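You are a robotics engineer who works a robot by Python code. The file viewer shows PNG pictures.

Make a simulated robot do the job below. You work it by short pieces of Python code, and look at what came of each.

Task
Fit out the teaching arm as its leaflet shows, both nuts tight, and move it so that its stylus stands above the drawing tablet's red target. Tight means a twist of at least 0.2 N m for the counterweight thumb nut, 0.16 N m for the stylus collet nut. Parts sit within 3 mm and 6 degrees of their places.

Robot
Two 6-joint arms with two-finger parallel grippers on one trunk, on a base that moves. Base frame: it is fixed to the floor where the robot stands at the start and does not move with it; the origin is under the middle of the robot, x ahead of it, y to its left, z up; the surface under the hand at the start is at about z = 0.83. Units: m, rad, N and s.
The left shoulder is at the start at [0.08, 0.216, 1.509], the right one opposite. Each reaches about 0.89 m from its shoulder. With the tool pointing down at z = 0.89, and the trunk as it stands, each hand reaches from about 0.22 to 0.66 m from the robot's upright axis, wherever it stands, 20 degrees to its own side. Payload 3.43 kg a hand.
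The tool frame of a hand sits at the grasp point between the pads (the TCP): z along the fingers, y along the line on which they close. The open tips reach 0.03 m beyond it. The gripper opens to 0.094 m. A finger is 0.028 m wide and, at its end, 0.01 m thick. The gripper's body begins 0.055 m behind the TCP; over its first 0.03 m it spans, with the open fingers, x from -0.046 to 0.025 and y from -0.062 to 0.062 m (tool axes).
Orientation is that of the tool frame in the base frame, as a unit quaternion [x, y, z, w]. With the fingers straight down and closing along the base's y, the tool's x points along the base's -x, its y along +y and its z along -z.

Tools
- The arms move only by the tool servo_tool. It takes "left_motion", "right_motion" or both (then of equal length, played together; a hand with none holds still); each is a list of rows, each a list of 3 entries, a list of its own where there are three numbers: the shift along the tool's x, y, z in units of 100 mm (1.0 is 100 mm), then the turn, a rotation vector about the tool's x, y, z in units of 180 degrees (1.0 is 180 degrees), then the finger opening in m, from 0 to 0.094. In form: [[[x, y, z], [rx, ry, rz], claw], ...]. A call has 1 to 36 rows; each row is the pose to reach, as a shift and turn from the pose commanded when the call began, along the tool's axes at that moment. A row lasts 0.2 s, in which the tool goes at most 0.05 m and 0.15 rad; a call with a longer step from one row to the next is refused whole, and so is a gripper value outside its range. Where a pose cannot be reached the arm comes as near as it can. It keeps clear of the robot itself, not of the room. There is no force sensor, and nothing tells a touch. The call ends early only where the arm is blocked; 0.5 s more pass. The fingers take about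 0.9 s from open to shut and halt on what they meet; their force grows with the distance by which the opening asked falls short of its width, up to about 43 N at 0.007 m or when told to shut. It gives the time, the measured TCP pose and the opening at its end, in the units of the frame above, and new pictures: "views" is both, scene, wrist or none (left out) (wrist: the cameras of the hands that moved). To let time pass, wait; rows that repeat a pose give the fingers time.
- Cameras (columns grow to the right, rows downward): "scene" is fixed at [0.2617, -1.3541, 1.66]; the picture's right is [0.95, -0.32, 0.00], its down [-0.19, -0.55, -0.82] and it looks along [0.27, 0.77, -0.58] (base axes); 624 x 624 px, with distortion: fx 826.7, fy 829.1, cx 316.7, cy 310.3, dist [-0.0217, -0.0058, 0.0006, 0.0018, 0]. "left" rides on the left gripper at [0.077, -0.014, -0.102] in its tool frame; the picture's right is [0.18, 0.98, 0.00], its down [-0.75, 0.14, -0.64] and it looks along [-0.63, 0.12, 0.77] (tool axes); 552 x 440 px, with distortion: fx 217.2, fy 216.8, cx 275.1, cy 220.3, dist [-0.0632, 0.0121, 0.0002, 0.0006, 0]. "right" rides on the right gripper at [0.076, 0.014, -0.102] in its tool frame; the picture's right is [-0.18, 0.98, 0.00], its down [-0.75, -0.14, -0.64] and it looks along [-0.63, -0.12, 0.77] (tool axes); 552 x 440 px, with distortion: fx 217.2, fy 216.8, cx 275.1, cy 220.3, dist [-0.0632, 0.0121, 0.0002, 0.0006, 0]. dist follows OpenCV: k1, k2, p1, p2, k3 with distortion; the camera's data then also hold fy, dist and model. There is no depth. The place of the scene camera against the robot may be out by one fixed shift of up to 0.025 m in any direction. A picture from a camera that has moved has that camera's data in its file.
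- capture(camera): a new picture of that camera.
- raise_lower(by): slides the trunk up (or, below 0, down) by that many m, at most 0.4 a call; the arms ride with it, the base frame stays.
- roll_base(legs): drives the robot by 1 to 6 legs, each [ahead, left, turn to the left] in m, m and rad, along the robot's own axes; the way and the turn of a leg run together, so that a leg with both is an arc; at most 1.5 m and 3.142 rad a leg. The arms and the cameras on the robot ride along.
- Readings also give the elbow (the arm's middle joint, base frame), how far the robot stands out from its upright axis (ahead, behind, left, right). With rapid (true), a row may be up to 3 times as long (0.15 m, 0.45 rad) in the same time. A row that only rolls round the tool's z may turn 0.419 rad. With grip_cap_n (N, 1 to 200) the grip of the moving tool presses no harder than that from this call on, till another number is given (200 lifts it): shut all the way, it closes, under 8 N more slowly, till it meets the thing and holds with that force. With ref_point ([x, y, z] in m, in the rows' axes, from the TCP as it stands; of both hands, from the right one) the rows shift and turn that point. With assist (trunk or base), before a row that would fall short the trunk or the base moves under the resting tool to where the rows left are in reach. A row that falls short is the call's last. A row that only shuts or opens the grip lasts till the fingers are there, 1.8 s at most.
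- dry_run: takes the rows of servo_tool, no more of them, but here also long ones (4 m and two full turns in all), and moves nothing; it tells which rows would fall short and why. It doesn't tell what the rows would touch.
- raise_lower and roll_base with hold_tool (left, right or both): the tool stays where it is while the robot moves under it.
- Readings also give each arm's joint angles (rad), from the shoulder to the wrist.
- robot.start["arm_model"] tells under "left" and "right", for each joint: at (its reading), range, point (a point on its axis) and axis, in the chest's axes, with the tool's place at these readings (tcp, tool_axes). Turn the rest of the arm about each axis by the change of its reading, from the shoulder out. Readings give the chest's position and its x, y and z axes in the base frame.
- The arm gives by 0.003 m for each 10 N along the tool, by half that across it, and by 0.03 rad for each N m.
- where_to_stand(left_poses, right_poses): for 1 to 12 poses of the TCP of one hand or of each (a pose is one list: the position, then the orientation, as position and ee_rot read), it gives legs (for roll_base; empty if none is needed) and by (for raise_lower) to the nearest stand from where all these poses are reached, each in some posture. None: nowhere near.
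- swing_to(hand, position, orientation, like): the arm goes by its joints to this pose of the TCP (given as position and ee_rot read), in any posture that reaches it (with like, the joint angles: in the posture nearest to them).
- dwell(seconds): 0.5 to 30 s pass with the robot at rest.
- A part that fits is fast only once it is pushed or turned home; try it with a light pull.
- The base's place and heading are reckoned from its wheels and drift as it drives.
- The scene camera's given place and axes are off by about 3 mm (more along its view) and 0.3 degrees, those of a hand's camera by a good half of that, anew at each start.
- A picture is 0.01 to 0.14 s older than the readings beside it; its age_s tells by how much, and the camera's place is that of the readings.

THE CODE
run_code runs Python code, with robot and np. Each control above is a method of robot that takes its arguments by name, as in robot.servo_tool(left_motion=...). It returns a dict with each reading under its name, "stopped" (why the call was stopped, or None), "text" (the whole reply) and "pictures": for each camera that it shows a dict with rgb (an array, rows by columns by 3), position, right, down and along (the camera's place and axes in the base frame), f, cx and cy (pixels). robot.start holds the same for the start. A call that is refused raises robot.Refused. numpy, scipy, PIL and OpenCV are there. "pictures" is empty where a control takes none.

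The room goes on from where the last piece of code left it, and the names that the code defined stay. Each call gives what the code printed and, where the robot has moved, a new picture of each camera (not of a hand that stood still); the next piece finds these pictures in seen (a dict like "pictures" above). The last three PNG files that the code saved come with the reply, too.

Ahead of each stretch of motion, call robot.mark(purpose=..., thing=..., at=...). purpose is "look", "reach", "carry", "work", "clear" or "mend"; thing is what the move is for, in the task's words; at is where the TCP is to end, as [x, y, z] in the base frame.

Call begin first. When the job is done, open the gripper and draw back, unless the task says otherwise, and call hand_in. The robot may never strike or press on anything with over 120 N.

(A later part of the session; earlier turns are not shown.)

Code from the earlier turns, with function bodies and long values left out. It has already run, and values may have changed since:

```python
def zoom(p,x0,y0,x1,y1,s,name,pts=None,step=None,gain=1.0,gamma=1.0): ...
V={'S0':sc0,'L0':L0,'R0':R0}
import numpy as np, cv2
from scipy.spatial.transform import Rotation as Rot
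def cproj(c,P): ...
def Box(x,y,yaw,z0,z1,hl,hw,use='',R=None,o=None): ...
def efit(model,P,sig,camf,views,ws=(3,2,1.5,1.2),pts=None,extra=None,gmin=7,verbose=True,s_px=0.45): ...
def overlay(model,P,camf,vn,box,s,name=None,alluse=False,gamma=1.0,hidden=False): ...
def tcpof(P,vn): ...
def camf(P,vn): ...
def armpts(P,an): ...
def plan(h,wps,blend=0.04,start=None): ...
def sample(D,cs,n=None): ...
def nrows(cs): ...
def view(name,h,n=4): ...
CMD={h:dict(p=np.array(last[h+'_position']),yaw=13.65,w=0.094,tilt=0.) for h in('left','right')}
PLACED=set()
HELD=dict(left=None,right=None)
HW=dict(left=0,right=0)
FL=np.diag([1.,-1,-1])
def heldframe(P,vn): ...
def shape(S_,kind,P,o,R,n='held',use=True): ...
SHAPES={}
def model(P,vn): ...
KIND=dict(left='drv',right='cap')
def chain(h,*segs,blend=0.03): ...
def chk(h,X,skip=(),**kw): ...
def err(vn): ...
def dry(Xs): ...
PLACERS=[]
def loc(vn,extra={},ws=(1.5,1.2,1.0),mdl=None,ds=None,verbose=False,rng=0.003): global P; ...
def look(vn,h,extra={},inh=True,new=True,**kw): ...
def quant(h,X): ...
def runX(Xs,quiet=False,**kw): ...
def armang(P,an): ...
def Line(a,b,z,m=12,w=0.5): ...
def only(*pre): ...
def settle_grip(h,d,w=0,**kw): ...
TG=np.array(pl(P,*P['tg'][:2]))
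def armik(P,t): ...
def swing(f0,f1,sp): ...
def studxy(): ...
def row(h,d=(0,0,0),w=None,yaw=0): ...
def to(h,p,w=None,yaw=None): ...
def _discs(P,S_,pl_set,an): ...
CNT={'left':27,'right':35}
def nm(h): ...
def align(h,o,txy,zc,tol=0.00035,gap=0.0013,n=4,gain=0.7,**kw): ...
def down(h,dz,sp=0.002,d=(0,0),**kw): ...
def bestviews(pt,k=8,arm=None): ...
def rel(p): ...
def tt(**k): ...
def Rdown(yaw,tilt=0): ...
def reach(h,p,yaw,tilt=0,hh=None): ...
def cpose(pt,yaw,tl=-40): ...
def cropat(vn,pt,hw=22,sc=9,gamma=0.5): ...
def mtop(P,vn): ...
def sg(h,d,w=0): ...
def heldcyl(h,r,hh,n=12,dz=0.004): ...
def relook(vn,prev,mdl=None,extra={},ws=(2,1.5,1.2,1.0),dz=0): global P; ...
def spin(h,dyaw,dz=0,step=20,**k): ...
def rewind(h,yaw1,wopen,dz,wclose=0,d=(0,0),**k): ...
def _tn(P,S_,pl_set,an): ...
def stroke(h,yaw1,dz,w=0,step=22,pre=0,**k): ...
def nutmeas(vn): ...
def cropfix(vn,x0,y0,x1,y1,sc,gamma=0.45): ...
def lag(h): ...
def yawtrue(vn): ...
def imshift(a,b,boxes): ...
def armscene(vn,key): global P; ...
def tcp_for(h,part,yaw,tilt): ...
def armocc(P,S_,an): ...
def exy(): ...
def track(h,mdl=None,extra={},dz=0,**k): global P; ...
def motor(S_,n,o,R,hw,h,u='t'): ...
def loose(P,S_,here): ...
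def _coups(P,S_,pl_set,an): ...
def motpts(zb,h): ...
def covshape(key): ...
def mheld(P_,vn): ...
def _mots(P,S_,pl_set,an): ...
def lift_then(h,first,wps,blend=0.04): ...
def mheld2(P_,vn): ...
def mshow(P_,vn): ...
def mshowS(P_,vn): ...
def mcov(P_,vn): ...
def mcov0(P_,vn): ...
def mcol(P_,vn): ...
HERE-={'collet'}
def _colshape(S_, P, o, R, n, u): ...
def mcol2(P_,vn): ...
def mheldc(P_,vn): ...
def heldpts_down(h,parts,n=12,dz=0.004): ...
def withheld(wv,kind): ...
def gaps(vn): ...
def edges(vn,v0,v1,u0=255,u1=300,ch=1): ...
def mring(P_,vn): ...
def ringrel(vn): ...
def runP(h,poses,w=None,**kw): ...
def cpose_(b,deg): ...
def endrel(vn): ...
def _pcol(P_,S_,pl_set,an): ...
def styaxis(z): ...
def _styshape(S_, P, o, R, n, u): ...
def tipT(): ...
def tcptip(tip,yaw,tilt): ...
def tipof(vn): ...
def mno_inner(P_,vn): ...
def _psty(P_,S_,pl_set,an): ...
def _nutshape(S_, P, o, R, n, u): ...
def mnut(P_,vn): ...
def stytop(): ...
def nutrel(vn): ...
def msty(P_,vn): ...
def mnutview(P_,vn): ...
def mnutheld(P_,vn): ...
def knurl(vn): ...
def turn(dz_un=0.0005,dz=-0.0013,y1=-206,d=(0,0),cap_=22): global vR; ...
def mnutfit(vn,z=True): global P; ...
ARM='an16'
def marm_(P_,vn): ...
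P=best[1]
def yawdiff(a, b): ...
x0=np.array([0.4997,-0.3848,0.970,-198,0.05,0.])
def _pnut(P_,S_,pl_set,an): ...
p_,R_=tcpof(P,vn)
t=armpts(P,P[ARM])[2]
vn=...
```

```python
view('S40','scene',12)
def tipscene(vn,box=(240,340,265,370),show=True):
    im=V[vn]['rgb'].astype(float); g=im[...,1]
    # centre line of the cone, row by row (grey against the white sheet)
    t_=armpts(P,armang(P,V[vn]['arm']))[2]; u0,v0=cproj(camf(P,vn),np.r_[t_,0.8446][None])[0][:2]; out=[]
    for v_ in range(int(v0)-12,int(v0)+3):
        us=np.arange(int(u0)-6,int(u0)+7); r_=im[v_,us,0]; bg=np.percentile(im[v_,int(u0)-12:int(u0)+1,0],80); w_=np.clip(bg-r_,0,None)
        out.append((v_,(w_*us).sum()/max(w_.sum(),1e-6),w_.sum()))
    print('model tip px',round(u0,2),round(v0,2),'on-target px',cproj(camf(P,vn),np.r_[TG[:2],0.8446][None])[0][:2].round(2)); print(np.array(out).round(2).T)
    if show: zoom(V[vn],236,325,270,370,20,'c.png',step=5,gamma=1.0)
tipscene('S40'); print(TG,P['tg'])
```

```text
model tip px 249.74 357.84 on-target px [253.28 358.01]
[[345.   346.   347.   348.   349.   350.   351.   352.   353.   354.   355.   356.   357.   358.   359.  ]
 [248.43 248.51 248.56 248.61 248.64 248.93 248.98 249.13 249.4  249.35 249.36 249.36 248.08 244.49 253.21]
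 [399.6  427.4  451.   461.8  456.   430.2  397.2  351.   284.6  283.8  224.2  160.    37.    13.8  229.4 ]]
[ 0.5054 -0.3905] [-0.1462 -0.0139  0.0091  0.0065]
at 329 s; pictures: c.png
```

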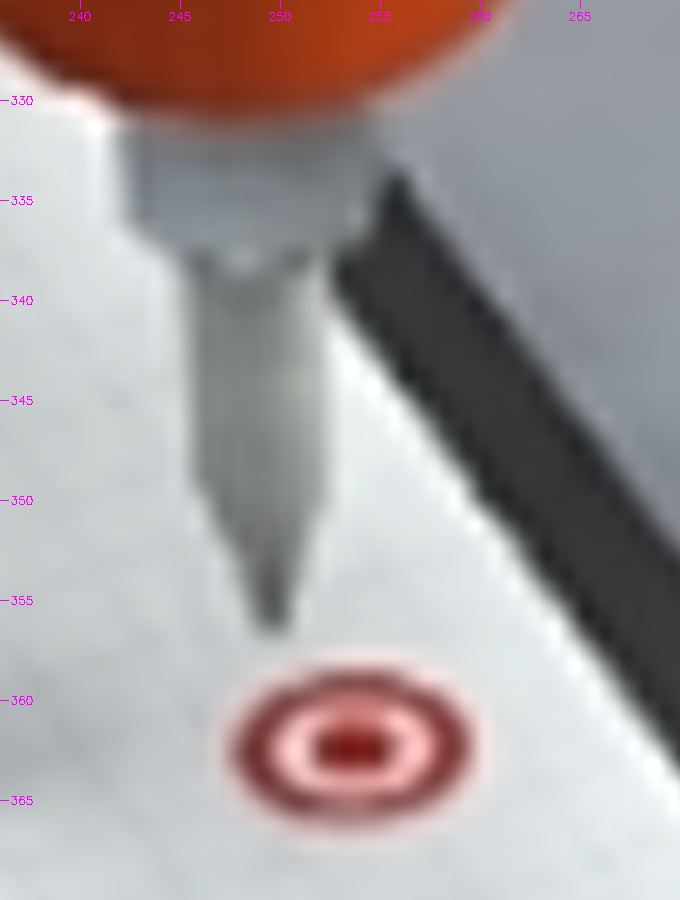

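```python
robot.mark(purpose='work',thing='teaching arm',at=[0.5049,-0.3873,0.970])
runX({'left':np.array([row('left',[0.002,-0.001,0],yaw=0.9),row('left',[0.0042,-0.002,0],yaw=0.9),row('left',[0.005,-0.0024,0],yaw=0.9)])},grip_cap_n=35)
P['an17']=armik(TG) if False else np.array([3.545,-1.262]); ARM='an17'
def armfit(key):
    global P
    vn=nm('left'); view(vn,'left',8); V[vn]['held']=KIND['left']; sn='S%d'%(max(int(k[1:]) for k in V if k[0]=='S')+1); view(sn,'scene',8)
    loc(vn,{key:0.02},ws=(3,2.5,2,1.5,1.0),mdl=marm_)
    a_s=efit(marm_,P,{key:0.02},camf,[sn],ws=(2,1.5,1.0),verbose=False)[key]
    print('holder-target mm: wrist',((armpts(P,P[key])[2]-TG[:2])*1000).round(1),'scene',((armpts(P,a_s)[2]-TG[:2])*1000).round(1),'lag',round(lag('left'),1))
    tipscene(sn); return vn,sn
vn,sn=armfit('an17')
overlay(model,P,camf,vn,(150,20,420,260),3,'a.png',gamma=0.8)
```

```text
t 329.8 stopped None trunk 0.01
L cmd [ 0.5047 -0.3872  0.97  ] yaw -109.1 | meas-cmd mm [-0.3 -2.5  2.3] mrad [ 1.6  1.2 19.6] w 0.0369
R cmd [ 0.76 -0.78  1.  ] yaw -55.0 | meas-cmd mm [-1.6 -1.3  0.3] mrad [-1.8  0.9 -2.2] w 0.0764
L133 true [ 0.5051 -0.3899  0.9701] true-cmd [ 0.4 -2.7  0.1] [ 5.   1.6 18.5] true-read [ 0.7 -0.2 -1.7  3.3  0.5 -1.1] {'an17': array([ 3.5462, -1.2593])} n 408
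holder-target mm: wrist [-0.2 -0.6] scene [-1.   1.2] lag 19.6
model tip px 253.24 358.26 on-target px [253.28 358.01]
[[346.   347.   348.   349.   350.   351.   352.   353.   354.   355.   356.   357.   358.   359.   360.  ]
 [254.19 253.78 252.84 251.27 251.32 251.28 251.41 251.5  251.64 251.68 251.82 251.84 248.28 253.73 253.48]
 [799.   678.2  516.4  394.   372.4  360.6  326.   300.8  286.   237.   179.    34.4   34.2  289.4  288.  ]]
at 330 s; pictures: scene, left, c.png, a.png
```

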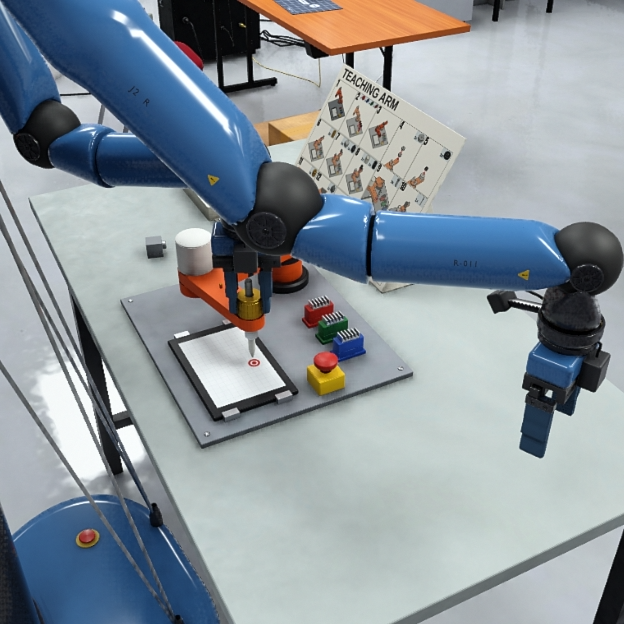

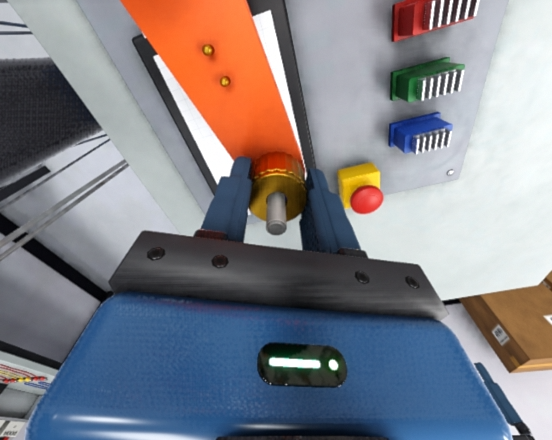

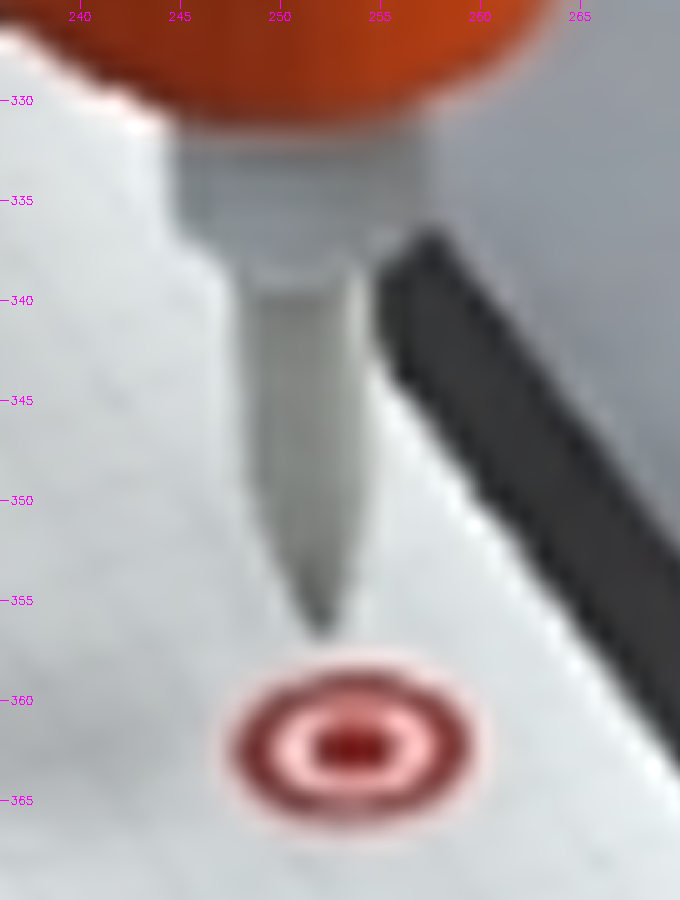

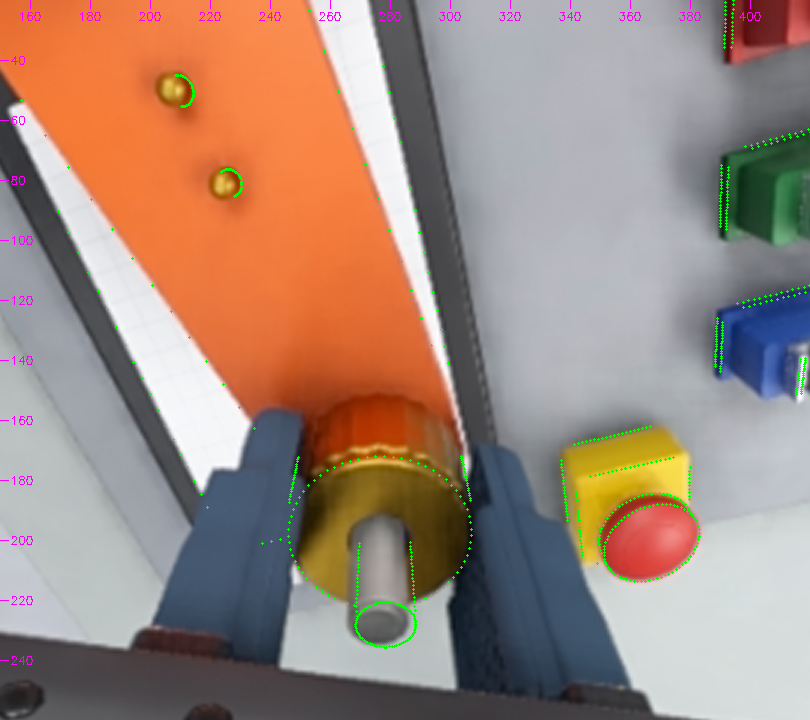

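```python
runX({'left':np.array([row('left',[0.0015,-0.0004,0],yaw=1.2)])},grip_cap_n=35)
vn,sn=armfit('an17')
```

```text
t 330.2 stopped None trunk 0.01
L cmd [ 0.5062 -0.3876  0.97  ] yaw -107.9 | meas-cmd mm [-0.4 -3.3  1.6] mrad [1.6 1.2 5.8] w 0.0369
R cmd [ 0.76 -0.78  1.  ] yaw -55.0 | meas-cmd mm [-1.4 -1.4  0.2] mrad [-1.8  0.9 -2.2] w 0.0764
L134 true [ 0.507 -0.391  0.97 ] true-cmd [ 0.8 -3.4  0. ] [6.  1.7 6. ] true-read [ 1.2 -0.1 -1.1  4.4  0.6  0.1] {'an17': array([ 3.5527, -1.2512])} n 400
holder-target mm: wrist [ 1.5 -1.2] scene [ 0.8 -0.1] lag 5.8
model tip px 254.41 358.29 on-target px [253.28 358.01]
[[346.   347.   348.   349.   350.   351.   352.   353.   354.   355.   356.   357.   358.   359.   360.  ]
 [255.71 255.6  255.28 254.49 253.98 252.65 252.78 252.92 252.91 252.92 253.05 253.02 249.34 253.77 253.52]
 [989.2  869.2  704.8  596.   531.8  390.6  363.2  329.2  284.2  230.   162.    58.    40.   287.   275.  ]]
at 330 s; pictures: scene, c.png
```

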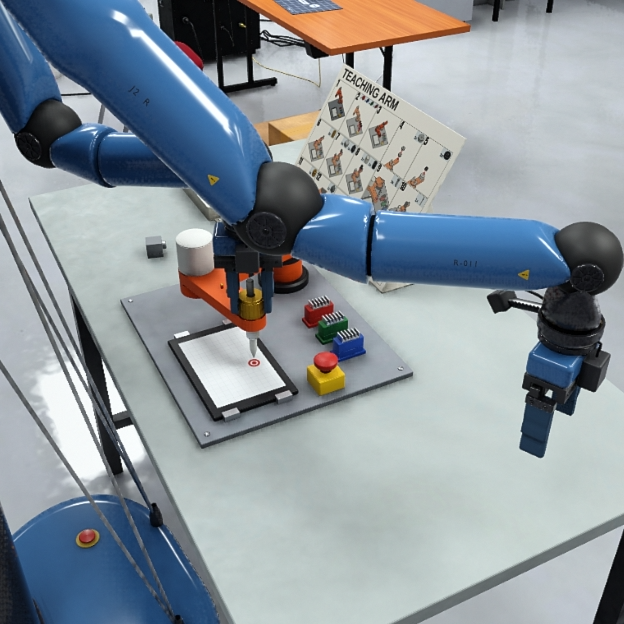

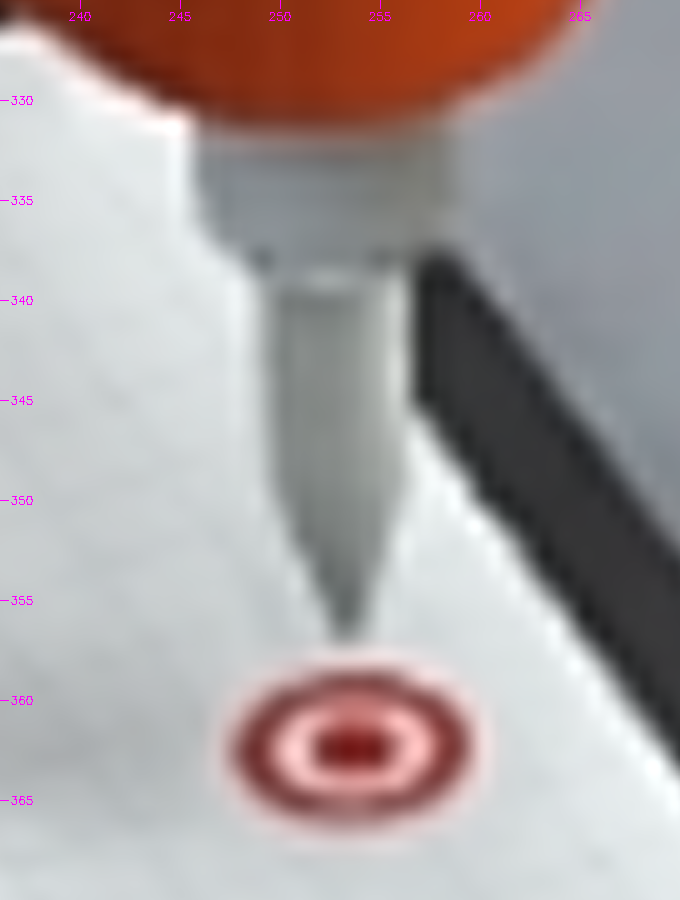

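```python
yK=np.degrees(P['camb'][2]); gK=np.r_[P['camb'][:2],P['zt']+0.036]; hovK=gK+[0,0,0.042]-np.array([0.001,-0.002,0])
print(yK,gK,P['cpin'])
A=np.array([row('left',w=0.052)])
B=np.array([row('left',[0,0,0.012],w=0.052),row('left',[0,0.001,0.038],w=0.052),row('left',[0.001,0.006,0.058],w=0.052)]); c0=dict(p=B[-1][:3].copy(),yaw=CMD['left']['yaw'],w=0.052,tilt=0.)
D,cs=plan('left',[([0.512,-0.33,1.035],-96,0.052,0.04,0),([0.515,-0.2,1.015],-68,0.052,0.048,0),([0.44,-0.03,0.94],-22,0.052,0.048,0),(hovK+[0,0,0.015],yK-2,0.052,0.03,0),(hovK,yK,0.052,0.02,0)],0.05,start=c0)
X=np.vstack([A,B,sample(D,cs,nrows(cs))]); print(X.round(3)); chk('left',X[1:]); chk('left',X[4:]); dry({'left':X})
```

```text
-7.009815871137208 [0.4213 0.013  0.8534] [0.0765 0.0924 0.0023]
[[   0.506   -0.388    0.97  -107.9      0.052    0.   ]
 [   0.506   -0.388    0.982 -107.9      0.052    0.   ]
 [   0.506   -0.387    1.008 -107.9      0.052    0.   ]
 [   0.507   -0.382    1.028 -107.9      0.052    0.   ]
 [   0.508   -0.37     1.03  -105.248    0.052    0.   ]
 [   0.511   -0.338    1.033  -97.954    0.052    0.   ]
 [   0.513   -0.302    1.03   -89.997    0.052    0.   ]
 [   0.513   -0.265    1.025  -82.04     0.052    0.   ]
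 [   0.513   -0.229    1.019  -74.084    0.052    0.   ]
 [   0.509   -0.195    1.01   -66.127    0.052    0.   ]
 [   0.499   -0.164    0.999  -58.17     0.052    0.   ]
 [   0.486   -0.134    0.986  -50.213    0.052    0.   ]
 [   0.473   -0.105    0.973  -42.257    0.052    0.   ]
 [   0.46    -0.075    0.96   -34.3      0.052    0.   ]
 [   0.447   -0.046    0.947  -26.343    0.052    0.   ]
 [   0.435   -0.018    0.932  -18.597    0.052    0.   ]
 [   0.425    0.004    0.917  -12.159    0.052    0.   ]
 [   0.42     0.015    0.902   -7.872    0.052    0.   ]
 [   0.42     0.015    0.895   -7.01     0.052    0.   ]]
left clear(mm): [('finger', 'pcovE', np.float64(1.7), 8), ('finger', 'pnut', np.float64(5.2), 0), ('finger', 'pnutc', np.float64(6.1), 0), ('finger', 'pcol', np.float64(11.5), 0)]
left clear(mm): [('finger', 'pcovE', np.float64(1.7), 5), ('finger', 'pstyt', np.float64(20.7), 0), ('finger', 'camb', np.float64(20.8), 14), ('finger', 'lipE1', np.float64(27.1), 5)]
every row is in reach
at 330 s; pictures: scene
```

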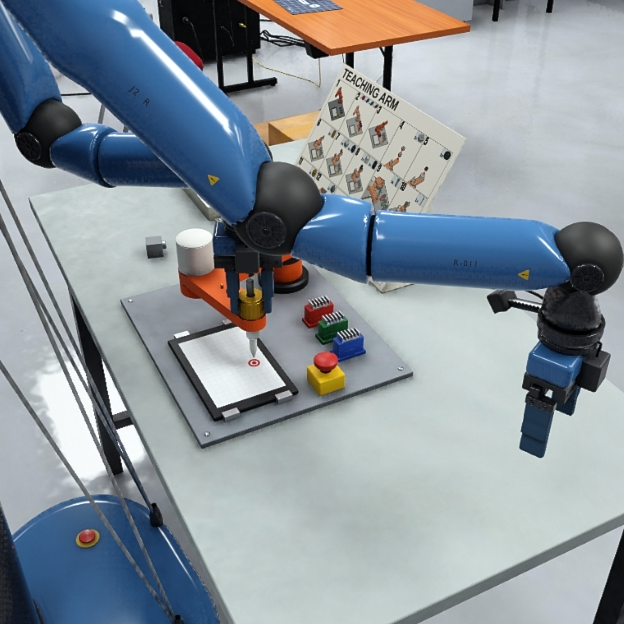

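```python
D,cs=plan('left',[([0.518,-0.33,1.036],-96,0.052,0.04,0),([0.525,-0.17,1.032],-62,0.052,0.048,0),([0.44,-0.02,0.945],-22,0.052,0.048,0),(hovK+[0,0,0.015],yK-2,0.052,0.03,0),(hovK,yK,0.052,0.02,0)],0.05,start=c0)
X=np.vstack([A,B,sample(D,cs,nrows(cs))]); print(X.round(3)); chk('left',X[4:]); dry({'left':X})
```

```text
[[   0.506   -0.388    0.97  -107.9      0.052    0.   ]
 [   0.506   -0.388    0.982 -107.9      0.052    0.   ]
 [   0.506   -0.387    1.008 -107.9      0.052    0.   ]
 [   0.507   -0.382    1.028 -107.9      0.052    0.   ]
 [   0.51    -0.37     1.03  -105.263    0.052    0.   ]
 [   0.516   -0.338    1.034  -98.012    0.052    0.   ]
 [   0.519   -0.302    1.035  -90.101    0.052    0.   ]
 [   0.521   -0.265    1.034  -82.19     0.052    0.   ]
 [   0.522   -0.228    1.033  -74.279    0.052    0.   ]
 [   0.522   -0.191    1.031  -66.369    0.052    0.   ]
 [   0.515   -0.158    1.022  -58.458    0.052    0.   ]
 [   0.501   -0.127    1.007  -50.547    0.052    0.   ]
 [   0.484   -0.097    0.99   -42.636    0.052    0.   ]
 [   0.467   -0.068    0.973  -34.725    0.052    0.   ]
 [   0.451   -0.039    0.955  -26.815    0.052    0.   ]
 [   0.436   -0.013    0.937  -19.088    0.052    0.   ]
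 [   0.425    0.006    0.919  -12.241    0.052    0.   ]
 [   0.42     0.015    0.902   -7.867    0.052    0.   ]
 [   0.42     0.015    0.895   -7.01     0.052    0.   ]]
left clear(mm): [('finger', 'pcovE', np.float64(19.3), 4), ('finger', 'camb', np.float64(20.8), 14), ('finger', 'pstyt', np.float64(22.0), 0), ('finger', 'pnutc', np.float64(37.9), 0)]
every row is in reach
at 330 s; pictures: scene
```

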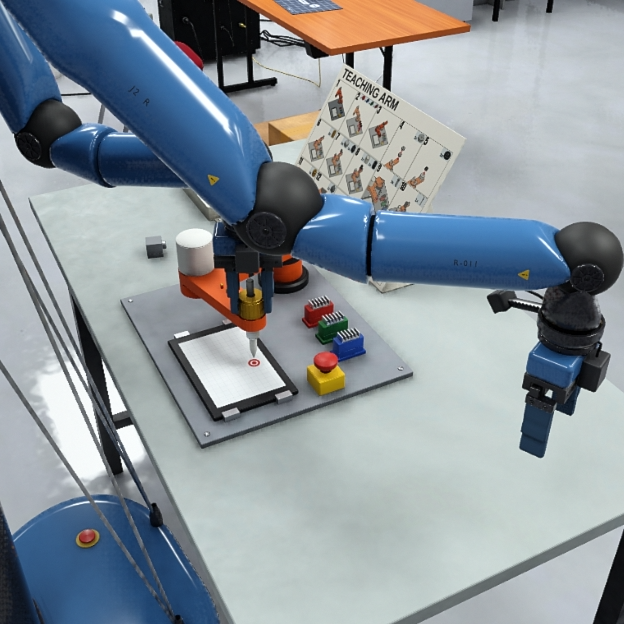

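```python
robot.mark(purpose='clear',thing='collet nut',at=[float(v) for v in X[3,:3].round(4)])
runX({'left':X[:4]},quiet=True,grip_cap_n=200)
vA=nm('left'); view(vA,'left',8); V[vA]['held']=None
robot.mark(purpose='reach',thing='camera',at=[float(v) for v in gK.round(4)])
runX({'left':X[4:]})
sn='S%d'%(max(int(k[1:]) for k in V if k[0]=='S')+1); view(sn,'scene',10); print(sn,vA)
vn=nm('left'); look(vn,'left',ws=(2.5,2,1.5,1.2,1.0))
loc(vA,{'an17':0.003,'pn':[0.0005,0.0005,0.001]},ws=(2.5,2,1.5,1.2,1.0)); print(armpts(P,P[ARM])[2]-TG)
overlay(model,P,camf,vn,(226,100,336,220),8,'a.png',gamma=0.7)
tipscene(sn,show=False)
overlay(model,P,camf,sn,(205,265,290,375),9,'c.png',gamma=0.8)
```

```text
t 335.3 stopped None trunk 0.01
L cmd [0.4203 0.015  0.8954] yaw -7.0 | meas-cmd mm [ 1.2 -1.9  1. ] mrad [-4.   0.2 -3.7] w 0.0521
R cmd [ 0.76 -0.78  1.  ] yaw -55.0 | meas-cmd mm [-1.6 -2.1 -1.9] mrad [-1.8  0.9 -2.2] w 0.0764
S43 L135
L136 true [0.4213 0.0136 0.8946] true-cmd [ 1.  -1.4 -0.8] [-4.2  0.5 -2.5] true-read [-0.2  0.5 -1.3 -0.2  0.2  1.2] {} n 89
L135 true [ 0.5085 -0.3857  1.0275] true-cmd [ 1.3 -4.1 -0.5] [ 5.1  1.  -1. ] true-read [ 1.  -0.7 -1.6  1.8 -1.4  0.4] {'an17': array([ 3.5511, -1.2559]), 'pn': array([0.0005, 0.0006, 0.9331])} n 494
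[ 0.0006 -0.0012]
model tip px 253.89 358.39 on-target px [253.28 358.01]
[[346.   347.   348.   349.   350.   351.   352.   353.   354.   355.   356.   357.   358.   359.   360.  ]
 [255.21 254.86 254.09 252.89 252.87 252.94 252.89 253.25 253.35 253.17 253.28 253.07 247.54 253.64 253.54]
 [801.   675.4  549.8  452.4  428.6  381.8  342.8  293.   258.6  210.   152.2   75.    24.   305.8  274.  ]]
at 335 s; pictures: scene, left, a.png, c.png
```

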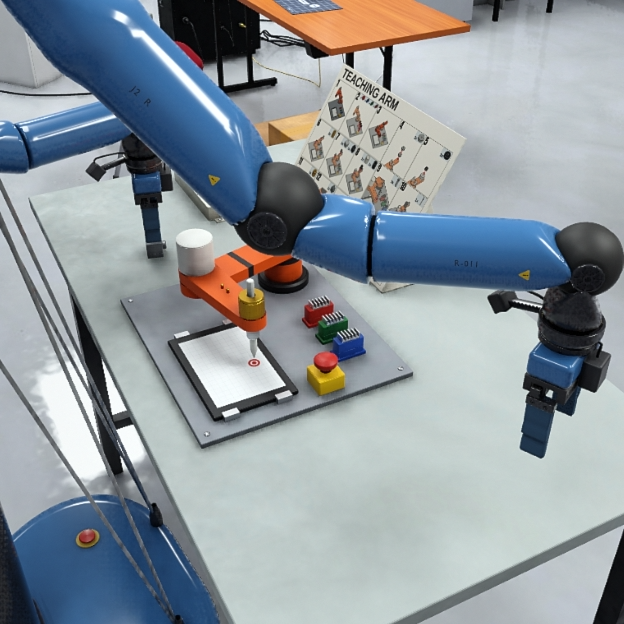

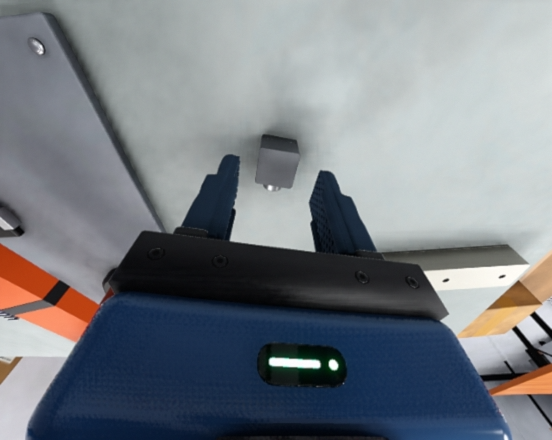

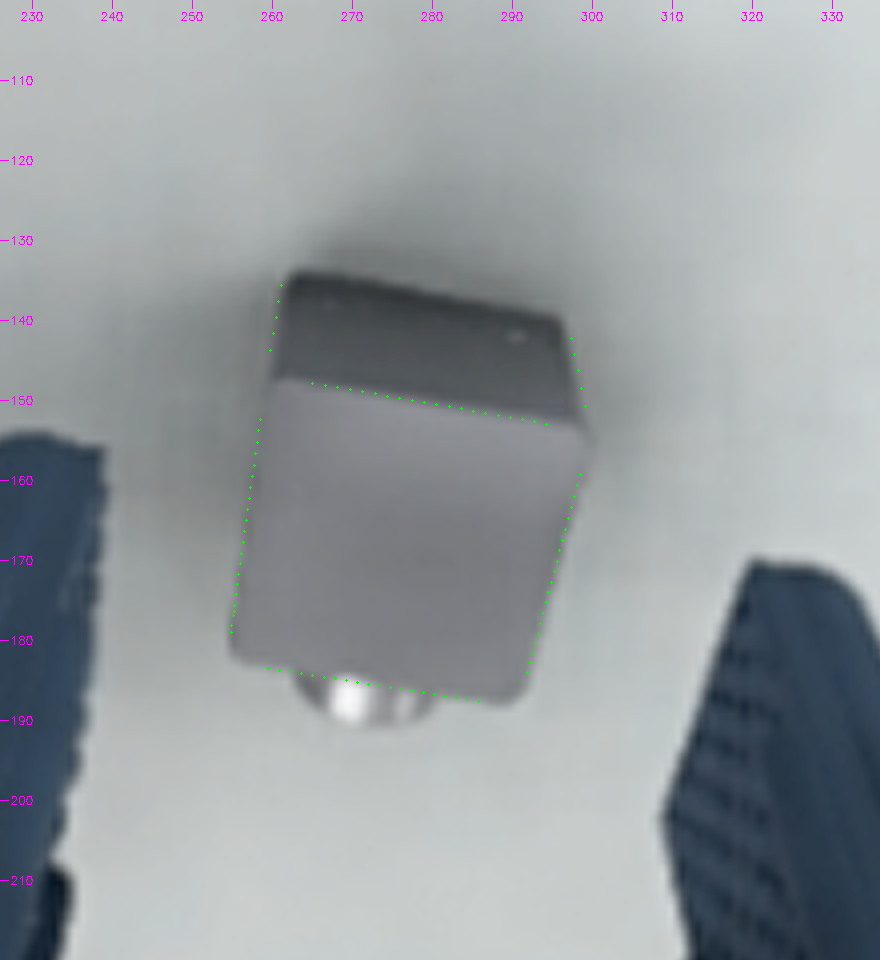

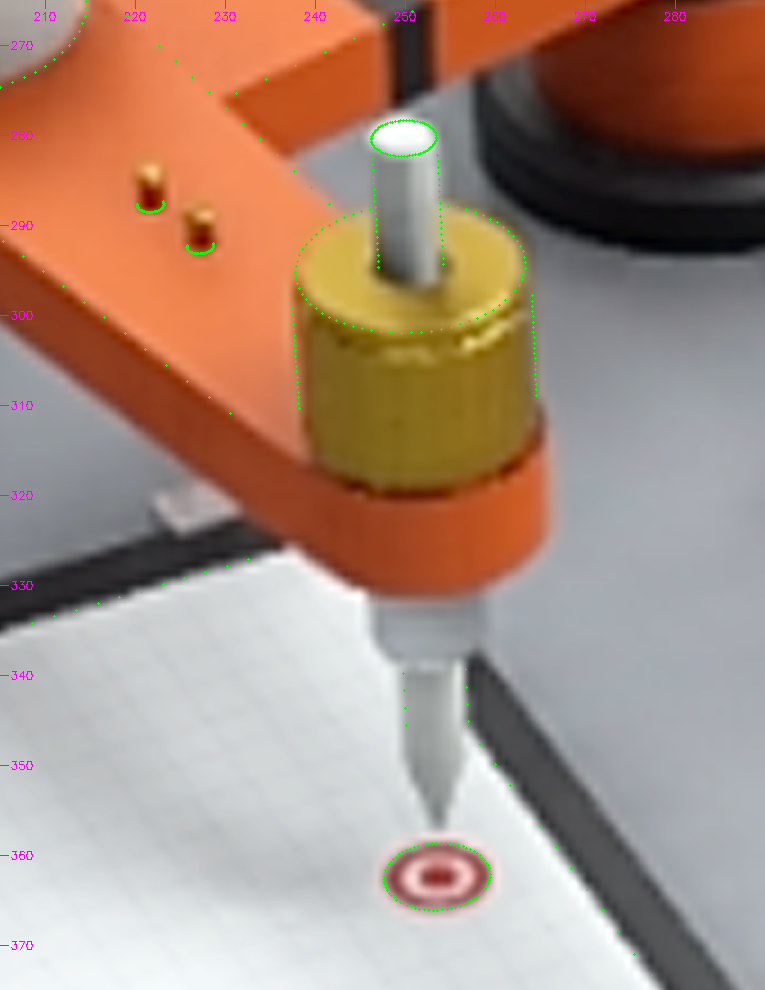

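```python
gK=np.r_[P['camb'][:2],0.8562]; e_=err('L136'); tg=gK-np.array([0.001,-0.0016,-0.0005]); print(tg)
X=chain('left',[(tg,yK,0.04,0.014,0)]); print(X.round(4)); chk('left',X)
runX({'left':X})
vn=nm('left'); look(vn,'left',ws=(2.5,2,1.5,1.2,1.0))
p_,R_=tcpof(P,vn); print('block in tool',(R_.T@(np.r_[P['camb'][:2],P['zt']]-p_)*1000).round(1))
overlay(model,P,camf,vn,(226,130,336,240),8,'a.png',gamma=0.7)
```

```text
[0.4203 0.0146 0.8567]
[[ 0.4203  0.015   0.8917 -7.0098  0.0509  0.    ]
 [ 0.4203  0.0149  0.8816 -7.0098  0.0477  0.    ]
 [ 0.4203  0.0147  0.8705 -7.0098  0.0443  0.    ]
 [ 0.4203  0.0146  0.8604 -7.0098  0.0411  0.    ]
 [ 0.4203  0.0146  0.8567 -7.0098  0.04    0.    ]]
left clear(mm): [('finger', 'camb', np.float64(3.8), 4), ('finger', 'table', np.float64(9.3), 4), ('body', 'camb', np.float64(62.9), 4), ('body', 'table', np.float64(92.3), 4)]
t 336.7 stopped None trunk 0.01
L cmd [0.4203 0.0146 0.8567] yaw -7.0 | meas-cmd mm [ 1.8 -2.6  1. ] mrad [ 4.  -0.2  0.3] w 0.0400
R cmd [ 0.76 -0.78  1.  ] yaw -55.0 | meas-cmd mm [-1.6 -2.2 -1.9] mrad [-1.8  0.9 -2.2] w 0.0764
L137 true [0.4219 0.013  0.8566] true-cmd [ 1.6 -1.6 -0.1] [ 4.4 -0.1 -1.6] true-read [-0.2  1.  -0.6  0.4  0.2 -1.8] {} n 90
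block in tool [ 0.6 -0.2 39.2]
at 337 s; pictures: scene, left, a.png
```

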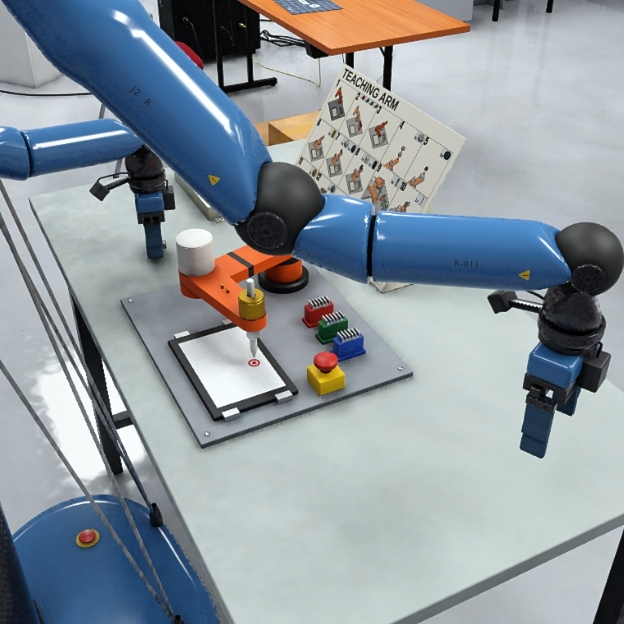

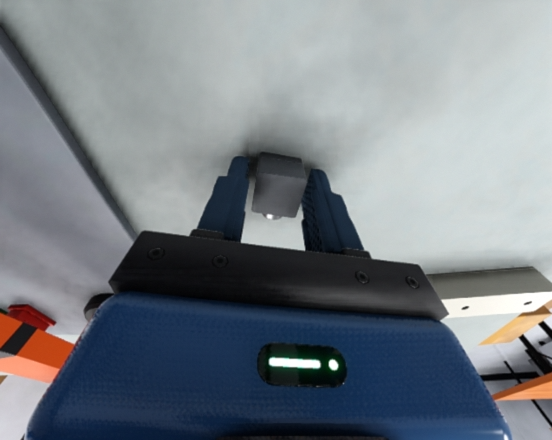

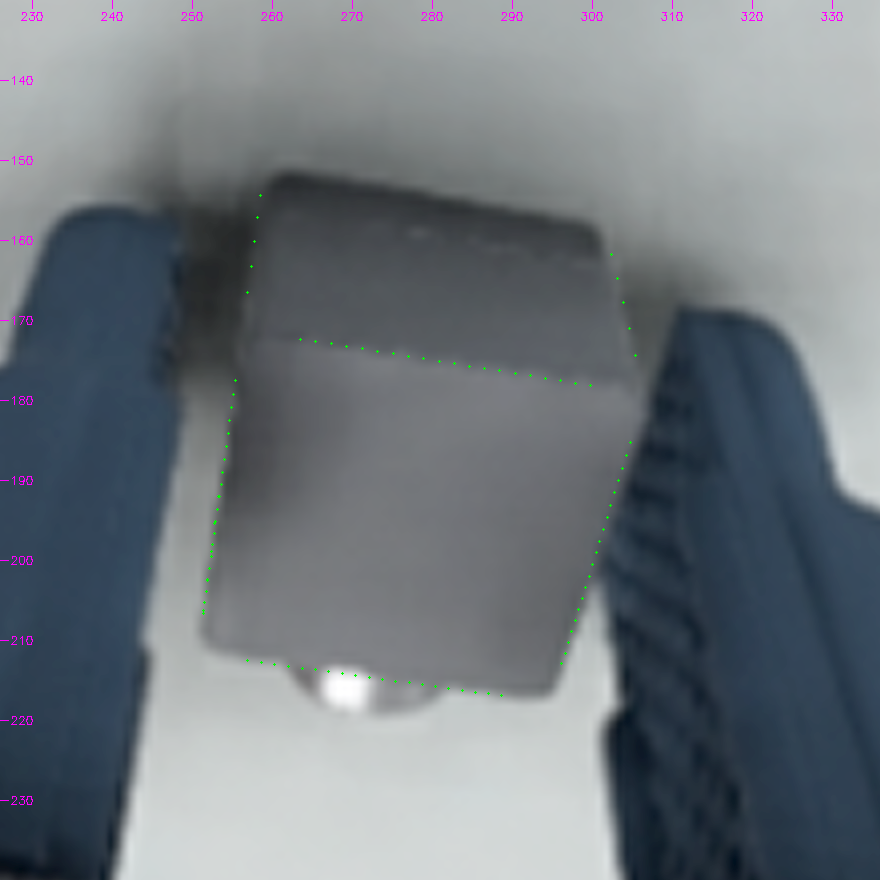

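```python
runX({'left':np.array([row('left',w=0)])})
def _cambshape(S_,P,o,R,n,u):
    hl,hw,hh=P['camb'][3:6]; S_[n]=dict(Box(0,0,0,0,hh,hl,hw,u('tsb'),R,o),halo=0.001)
    S_[n+'l']=Box(0,0,0,0.005,0.025,0.005,0.01,'',R,o+R[:,0]*(hl+0.005))
SHAPES['camb']=_cambshape
P['in_left']=np.array([0.0006,0,0.0392,0,0,0.]); KIND['left']='camb'; HERE.discard('camb'); HW['left']=0.03
vn=nm('left'); view(vn,'left',8); V[vn]['held']='camb'
o_,Rh=heldframe(P,vn); print(Rh.round(2),yK)
overlay(model,P,camf,vn,(226,130,336,240),8,'a.png',gamma=0.7)
```

```text
t 337.4 stopped None trunk 0.01
L cmd [0.4203 0.0146 0.8567] yaw -7.0 | meas-cmd mm [ 1.9 -2.7  0.5] mrad [ 2.1  1.9 -1.7] w 0.0297
R cmd [ 0.76 -0.78  1.  ] yaw -55.0 | meas-cmd mm [-1.7 -2.2 -1.9] mrad [-1.8  0.9 -2.2] w 0.0764
[[-0.99 -0.12  0.  ]
 [ 0.12 -0.99  0.  ]
 [ 0.    0.    1.  ]] -7.009815871137208
at 337 s; pictures: scene, left, a.png
```

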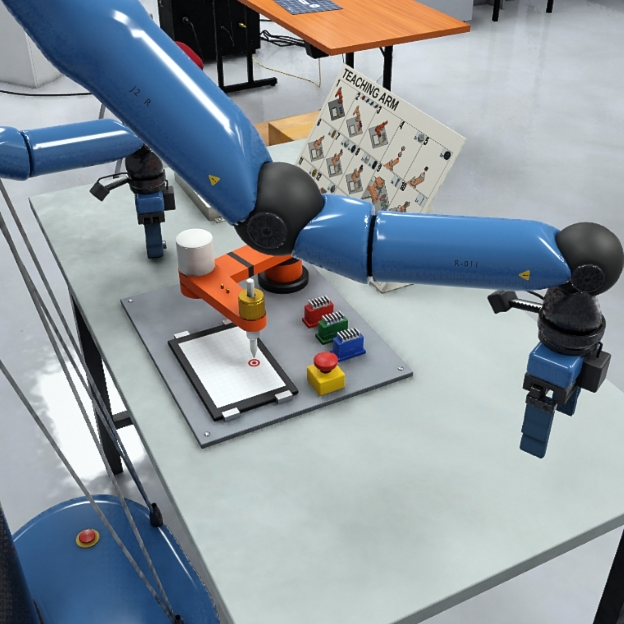

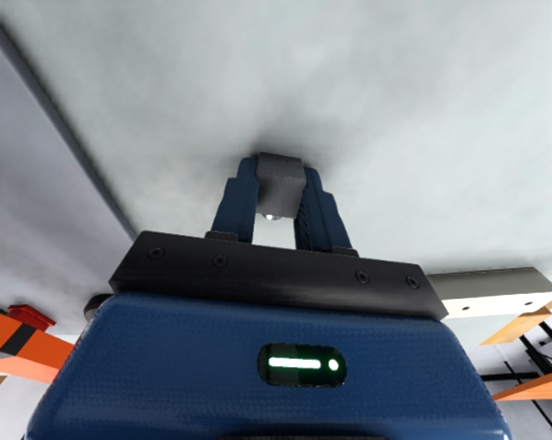

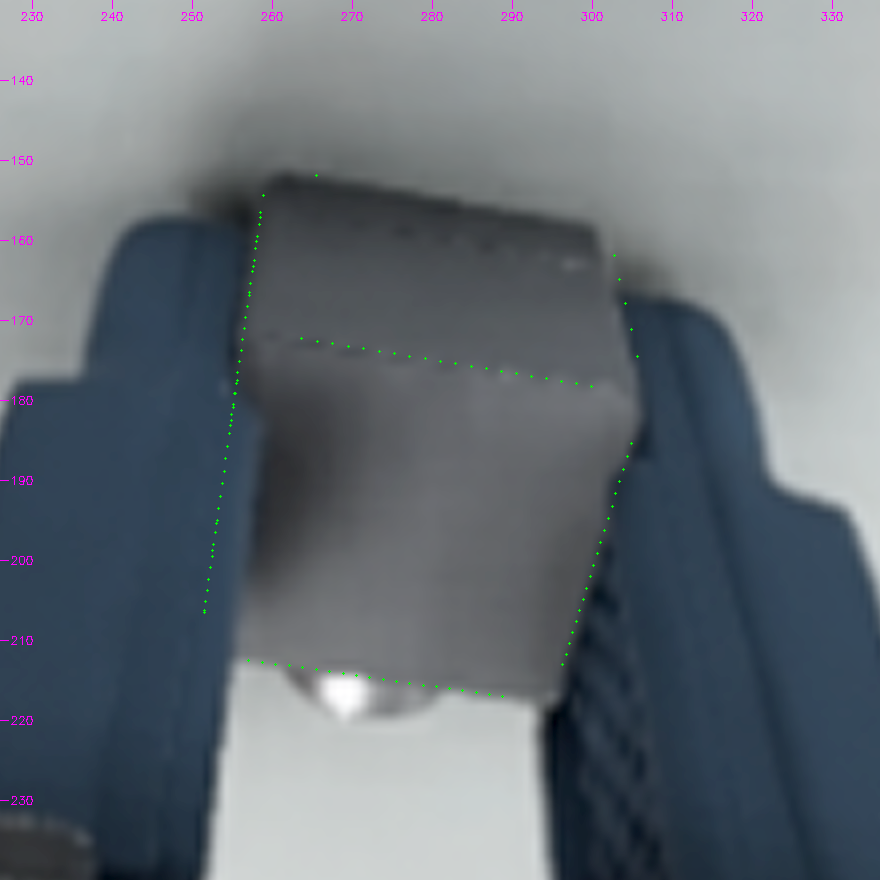

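```python
def _cambshape(S_,P,o,R,n,u):
    hl,hw,hh=P['camb'][3:6]; S_[n]=dict(Box(0,0,0,0,hh,hl,hw,u('tb'),R,o),halo=0.001)
    S_[n+'l']=Box(0,0,0,0.005,0.025,0.004,0.01,'',R,o-R[:,0]*(hl+0.004))
SHAPES['camb']=_cambshape
def mcamb(P_,vn):
    S_={}; S_['camb']=Box(*P_['camb'][:3],P_['zt'],P_['zt']+P_['camb'][5],P_['camb'][3],P_['camb'][4],'tb'); return S_
bestviews(np.r_[P['camb'][:2],0.84],k=16)
vs_=['L136','L137']
Q=efit(mcamb,P,{'camb':[1e-6,1e-6,0.01,0.001,0.001,0.001],'d:L136':[0.002,0.002,0.0007,1e-5,1e-5,1e-5],'d:L137':[0.002,0.002,0.0007,1e-5,1e-5,1e-5]},camf,vs_,ws=(2,1.5,1.0))
overlay(mcamb,Q,camf,'L137',(226,130,336,240),8,'a.png',gamma=0.7)
zoom(V['L84'],465,15,552,95,10,'b.png',step=10,gamma=0.8)
```

```text
(np.float64(0.65), 'L137', [277.0, 190.0], [-0.075, -0.006, 0.119])
(np.float64(0.65), 'L138', [274.0, 192.0], [-0.076, -0.004, 0.119])
(np.float64(0.72), 'L3', [169.0, 88.0], [0.004, 0.06, 0.145])
(np.float64(0.75), 'L5', [105.0, 153.0], [0.012, 0.11, 0.12])
(np.float64(0.75), 'L6', [104.0, 153.0], [0.012, 0.11, 0.12])
(np.float64(0.79), 'L37', [289.0, 339.0], [0.061, -0.064, 0.147])
(np.float64(0.79), 'L38', [290.0, 340.0], [0.062, -0.065, 0.147])
(np.float64(0.8), 'L136', [276.0, 165.0], [-0.075, -0.004, 0.157])
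(np.float64(0.87), 'L4', [118.0, 134.0], [-0.015, 0.102, 0.159])
(np.float64(0.91), 'L11', [243.0, 269.0], [-0.024, -0.157, 0.119])
(np.float64(0.91), 'L12', [243.0, 269.0], [-0.024, -0.157, 0.119])
(np.float64(0.96), 'L36', [280.0, 317.0], [0.062, -0.067, 0.188])
(np.float64(1.03), 'L71', [273.0, 292.0], [-0.17, -0.087, 0.118])
(np.float64(1.04), 'L10', [248.0, 236.0], [-0.023, -0.158, 0.161])
(np.float64(1.04), 'L72', [275.0, 294.0], [-0.172, -0.089, 0.117])
(np.float64(1.21), 'L70', [277.0, 251.0], [-0.173, -0.092, 0.176])
{'L136': (50, 0.1), 'L137': (51, 0.13)}
  camb [ 0.4213  0.013  -0.1243  0.0148  0.015   0.0296] +- [0.   0.   4.71 0.09 0.09 0.24]
  d:L136 [-0.      0.0005 -0.0015 -0.0002  0.0002  0.0012] +- [0.28 0.09 0.59 0.01 0.01 0.01]
  d:L137 [-0.0002  0.0008 -0.0004  0.0004  0.0002 -0.0018] +- [0.3  0.1  0.52 0.01 0.01 0.01]
at 337 s; pictures: a.png, b.png
```

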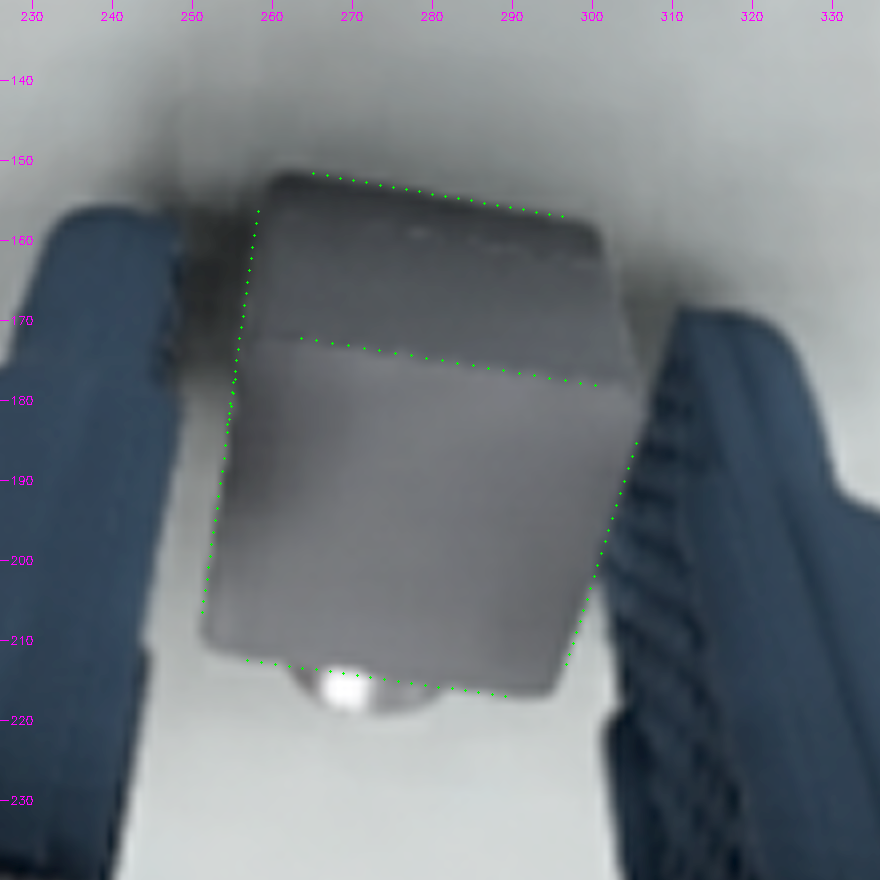

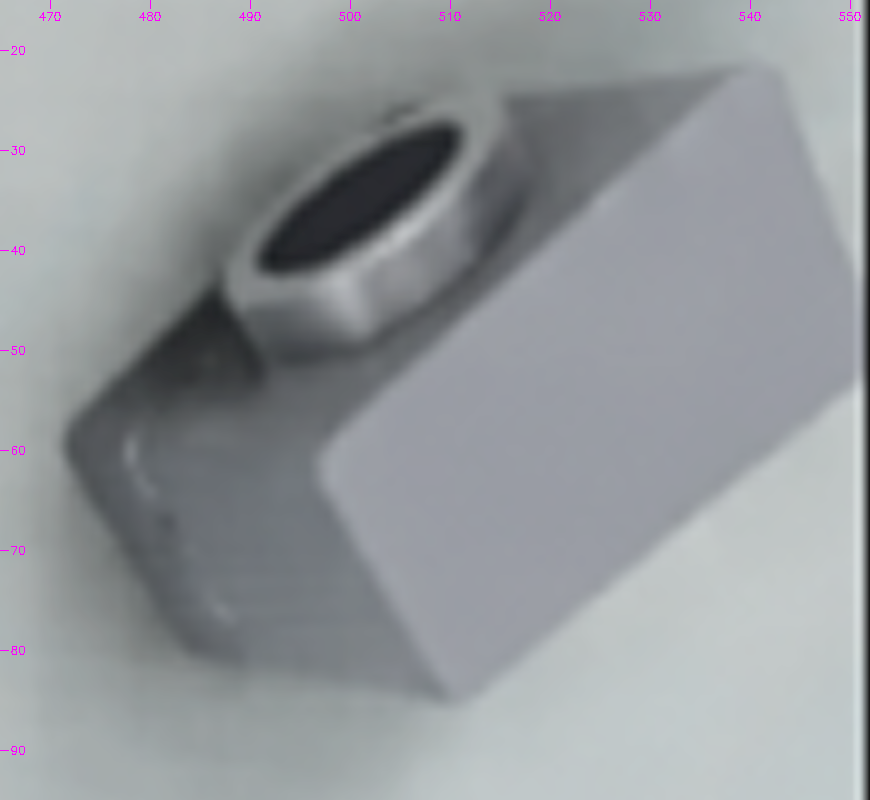

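```python
P=Q
p_,R_=tcpof(P,'L137'); print((R_.T@(np.r_[P['camb'][:2],P['zt']]-p_)*1000).round(1))
P=efit(mheldc,P,{'in_left':[0.001,0.0005,0.0003,1e-5,1e-5,0.01]},camf,['L138'],ws=(2,1.5,1.0))
q=P['in_left']; HELD['left']=np.array([q[:3]+FL@np.array([x_,y_,z_]) for x_ in np.linspace(-0.023,0.015,9) for y_ in np.linspace(-0.015,0.015,7) for z_ in np.linspace(0,0.03,7)])
def pinsxy(an=None):
    s_,e_,t_,d1_,d2_=armpts(P,P[ARM] if an is None else an); return e_+d2_*(P['cpin'][0]+P['cpin'][1])/2,d2_
pc_,d2=pinsxy(); yP=np.degrees(np.arctan2(d2[1],d2[0])); print(pc_,yP)
hov=tcp_for('left',np.r_[pc_,0.9311+0.022],yP,0)-np.array([0.001,-0.0022,-0.0005]); print(hov)
X=lift_then('left',[[0,0,0.008],[0.002,-0.003,0.03]],[([0.445,-0.03,0.945],-16,0,0.045),([0.53,-0.17,1.0],-45,0,0.048),([0.535,-0.27,1.005],-63,0,0.04),(hov+[0.01,0.002,0.006],yP+1,0,0.03),(hov,yP,0,0.02)],blend=0.05)
print(X.round(3)); chk('left',X[2:]); dry({'left':X})
```

```text
[ 0.6 -0.  39.4]
{'L138': (26, 0.12)}
  in_left [ 0.0006 -0.      0.0391  0.      0.      0.0007] +- [0.16 0.5  0.24 0.01 0.01 7.37]
[ 0.4828 -0.3204] -71.95971139519376
[ 0.482  -0.3188  0.9927]
[[  0.42    0.015   0.865  -7.01    0.      0.   ]
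 [  0.422   0.012   0.887  -7.01    0.      0.   ]
 [  0.427   0.003   0.898  -8.798   0.      0.   ]
 [  0.44   -0.02    0.929 -13.925   0.      0.   ]
 [  0.46   -0.054   0.954 -21.041   0.      0.   ]
 [  0.483  -0.093   0.97  -29.01    0.      0.   ]
 [  0.507  -0.132   0.985 -37.035   0.      0.   ]
 [  0.524  -0.171   0.996 -44.983   0.      0.   ]
 [  0.532  -0.212   1.002 -52.553   0.      0.   ]
 [  0.532  -0.25    1.004 -59.364   0.      0.   ]
 [  0.522  -0.282   1.003 -64.977   0.      0.   ]
 [  0.503  -0.304   1.    -68.813   0.      0.   ]
 [  0.488  -0.318   0.996 -71.392   0.      0.   ]
 [  0.482  -0.319   0.993 -71.96    0.      0.   ]]
left clear(mm): [('finger', 'pcovE', np.float64(16.2), 7), ('held', 'cpin0', np.float64(16.5), 11), ('held', 'cpin1', np.float64(16.5), 11), ('held', 'a2', np.float64(22.5), 11)]
every row is in reach
at 337 s; pictures: scene
```

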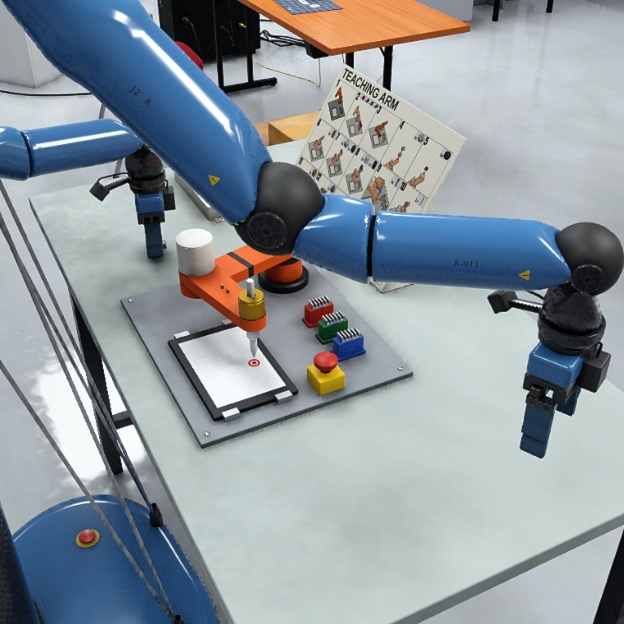

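```python
robot.mark(purpose='carry',thing='camera',at=[float(v) for v in tcp_for('left',np.r_[pc_,0.9311],yP,0).round(4)])
runX({'left':X})
P['an18']=P['an17'].copy(); ARM='an18'
vn=nm('left'); o=look(vn,'left',extra={'an18':0.003},ws=(2.5,2,1.5,1.2,1.0))
def newS(n=8):
    sn='S%d'%(max(int(k[1:]) for k in V if k[0]=='S')+1); view(sn,'scene',n); return sn
sn=newS()
def blockrel(vn):
    o_,Rh=heldframe(P,vn); pc_,d2=pinsxy(); n2=np.array([-d2[1],d2[0]]); d=o_[:2]-pc_
    yb=np.arctan2(-Rh[1,0],-Rh[0,0])-np.arctan2(d2[1],d2[0])
    print('block bottom',o_.round(4),'above forearm %.1f'%((o_[2]-0.9311)*1000),'along %.2f across %.2f'%(d@d2*1000,d@n2*1000),'dxy',(d*1000).round(2),'yaw mrad %.1f'%(yb*1000),'tilt',(Rh[:2,2]*1000).round(1)); return d
blockrel(vn)
overlay(model,P,camf,vn,(226,100,336,230),8,'a.png',gamma=0.8)
overlay(withheld(vn,'camb'),P,camf,sn,(195,245,255,305),14,'c.png',gamma=0.8)
```

```text
t 340.9 stopped None trunk 0.01
L cmd [ 0.482  -0.3188  0.9927] yaw -72.0 | meas-cmd mm [ 1.9 -1.3 -0.8] mrad [-1.2 -1.6 -1.1] w 0.0294
R cmd [ 0.76 -0.78  1.  ] yaw -55.0 | meas-cmd mm [-1.5 -2.1 -1.9] mrad [-1.8  0.9 -2.2] w 0.0764
L139 true [ 0.484  -0.3206  0.9913] true-cmd [ 2.  -1.8 -1.3] [-0.5 -0.3  0.5] true-read [ 0.1 -0.5 -0.1  0.6  1.3  1.5] {'an18': array([ 3.5495, -1.2573]), 'in_left': array([ 0.0005, -0.    ,  0.0391, -0.    , -0.    ,  0.0007])} n 322
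  held part at [ 0.4838 -0.3201  0.9523] yaw -71.9
block bottom [ 0.4838 -0.3201  0.9523] above forearm 21.2 along 0.35 across 1.18 dxy [1.23 0.03] yaw mrad 2.5 tilt [-0.3  0.5]
at 341 s; pictures: scene, left, a.png, c.png
```

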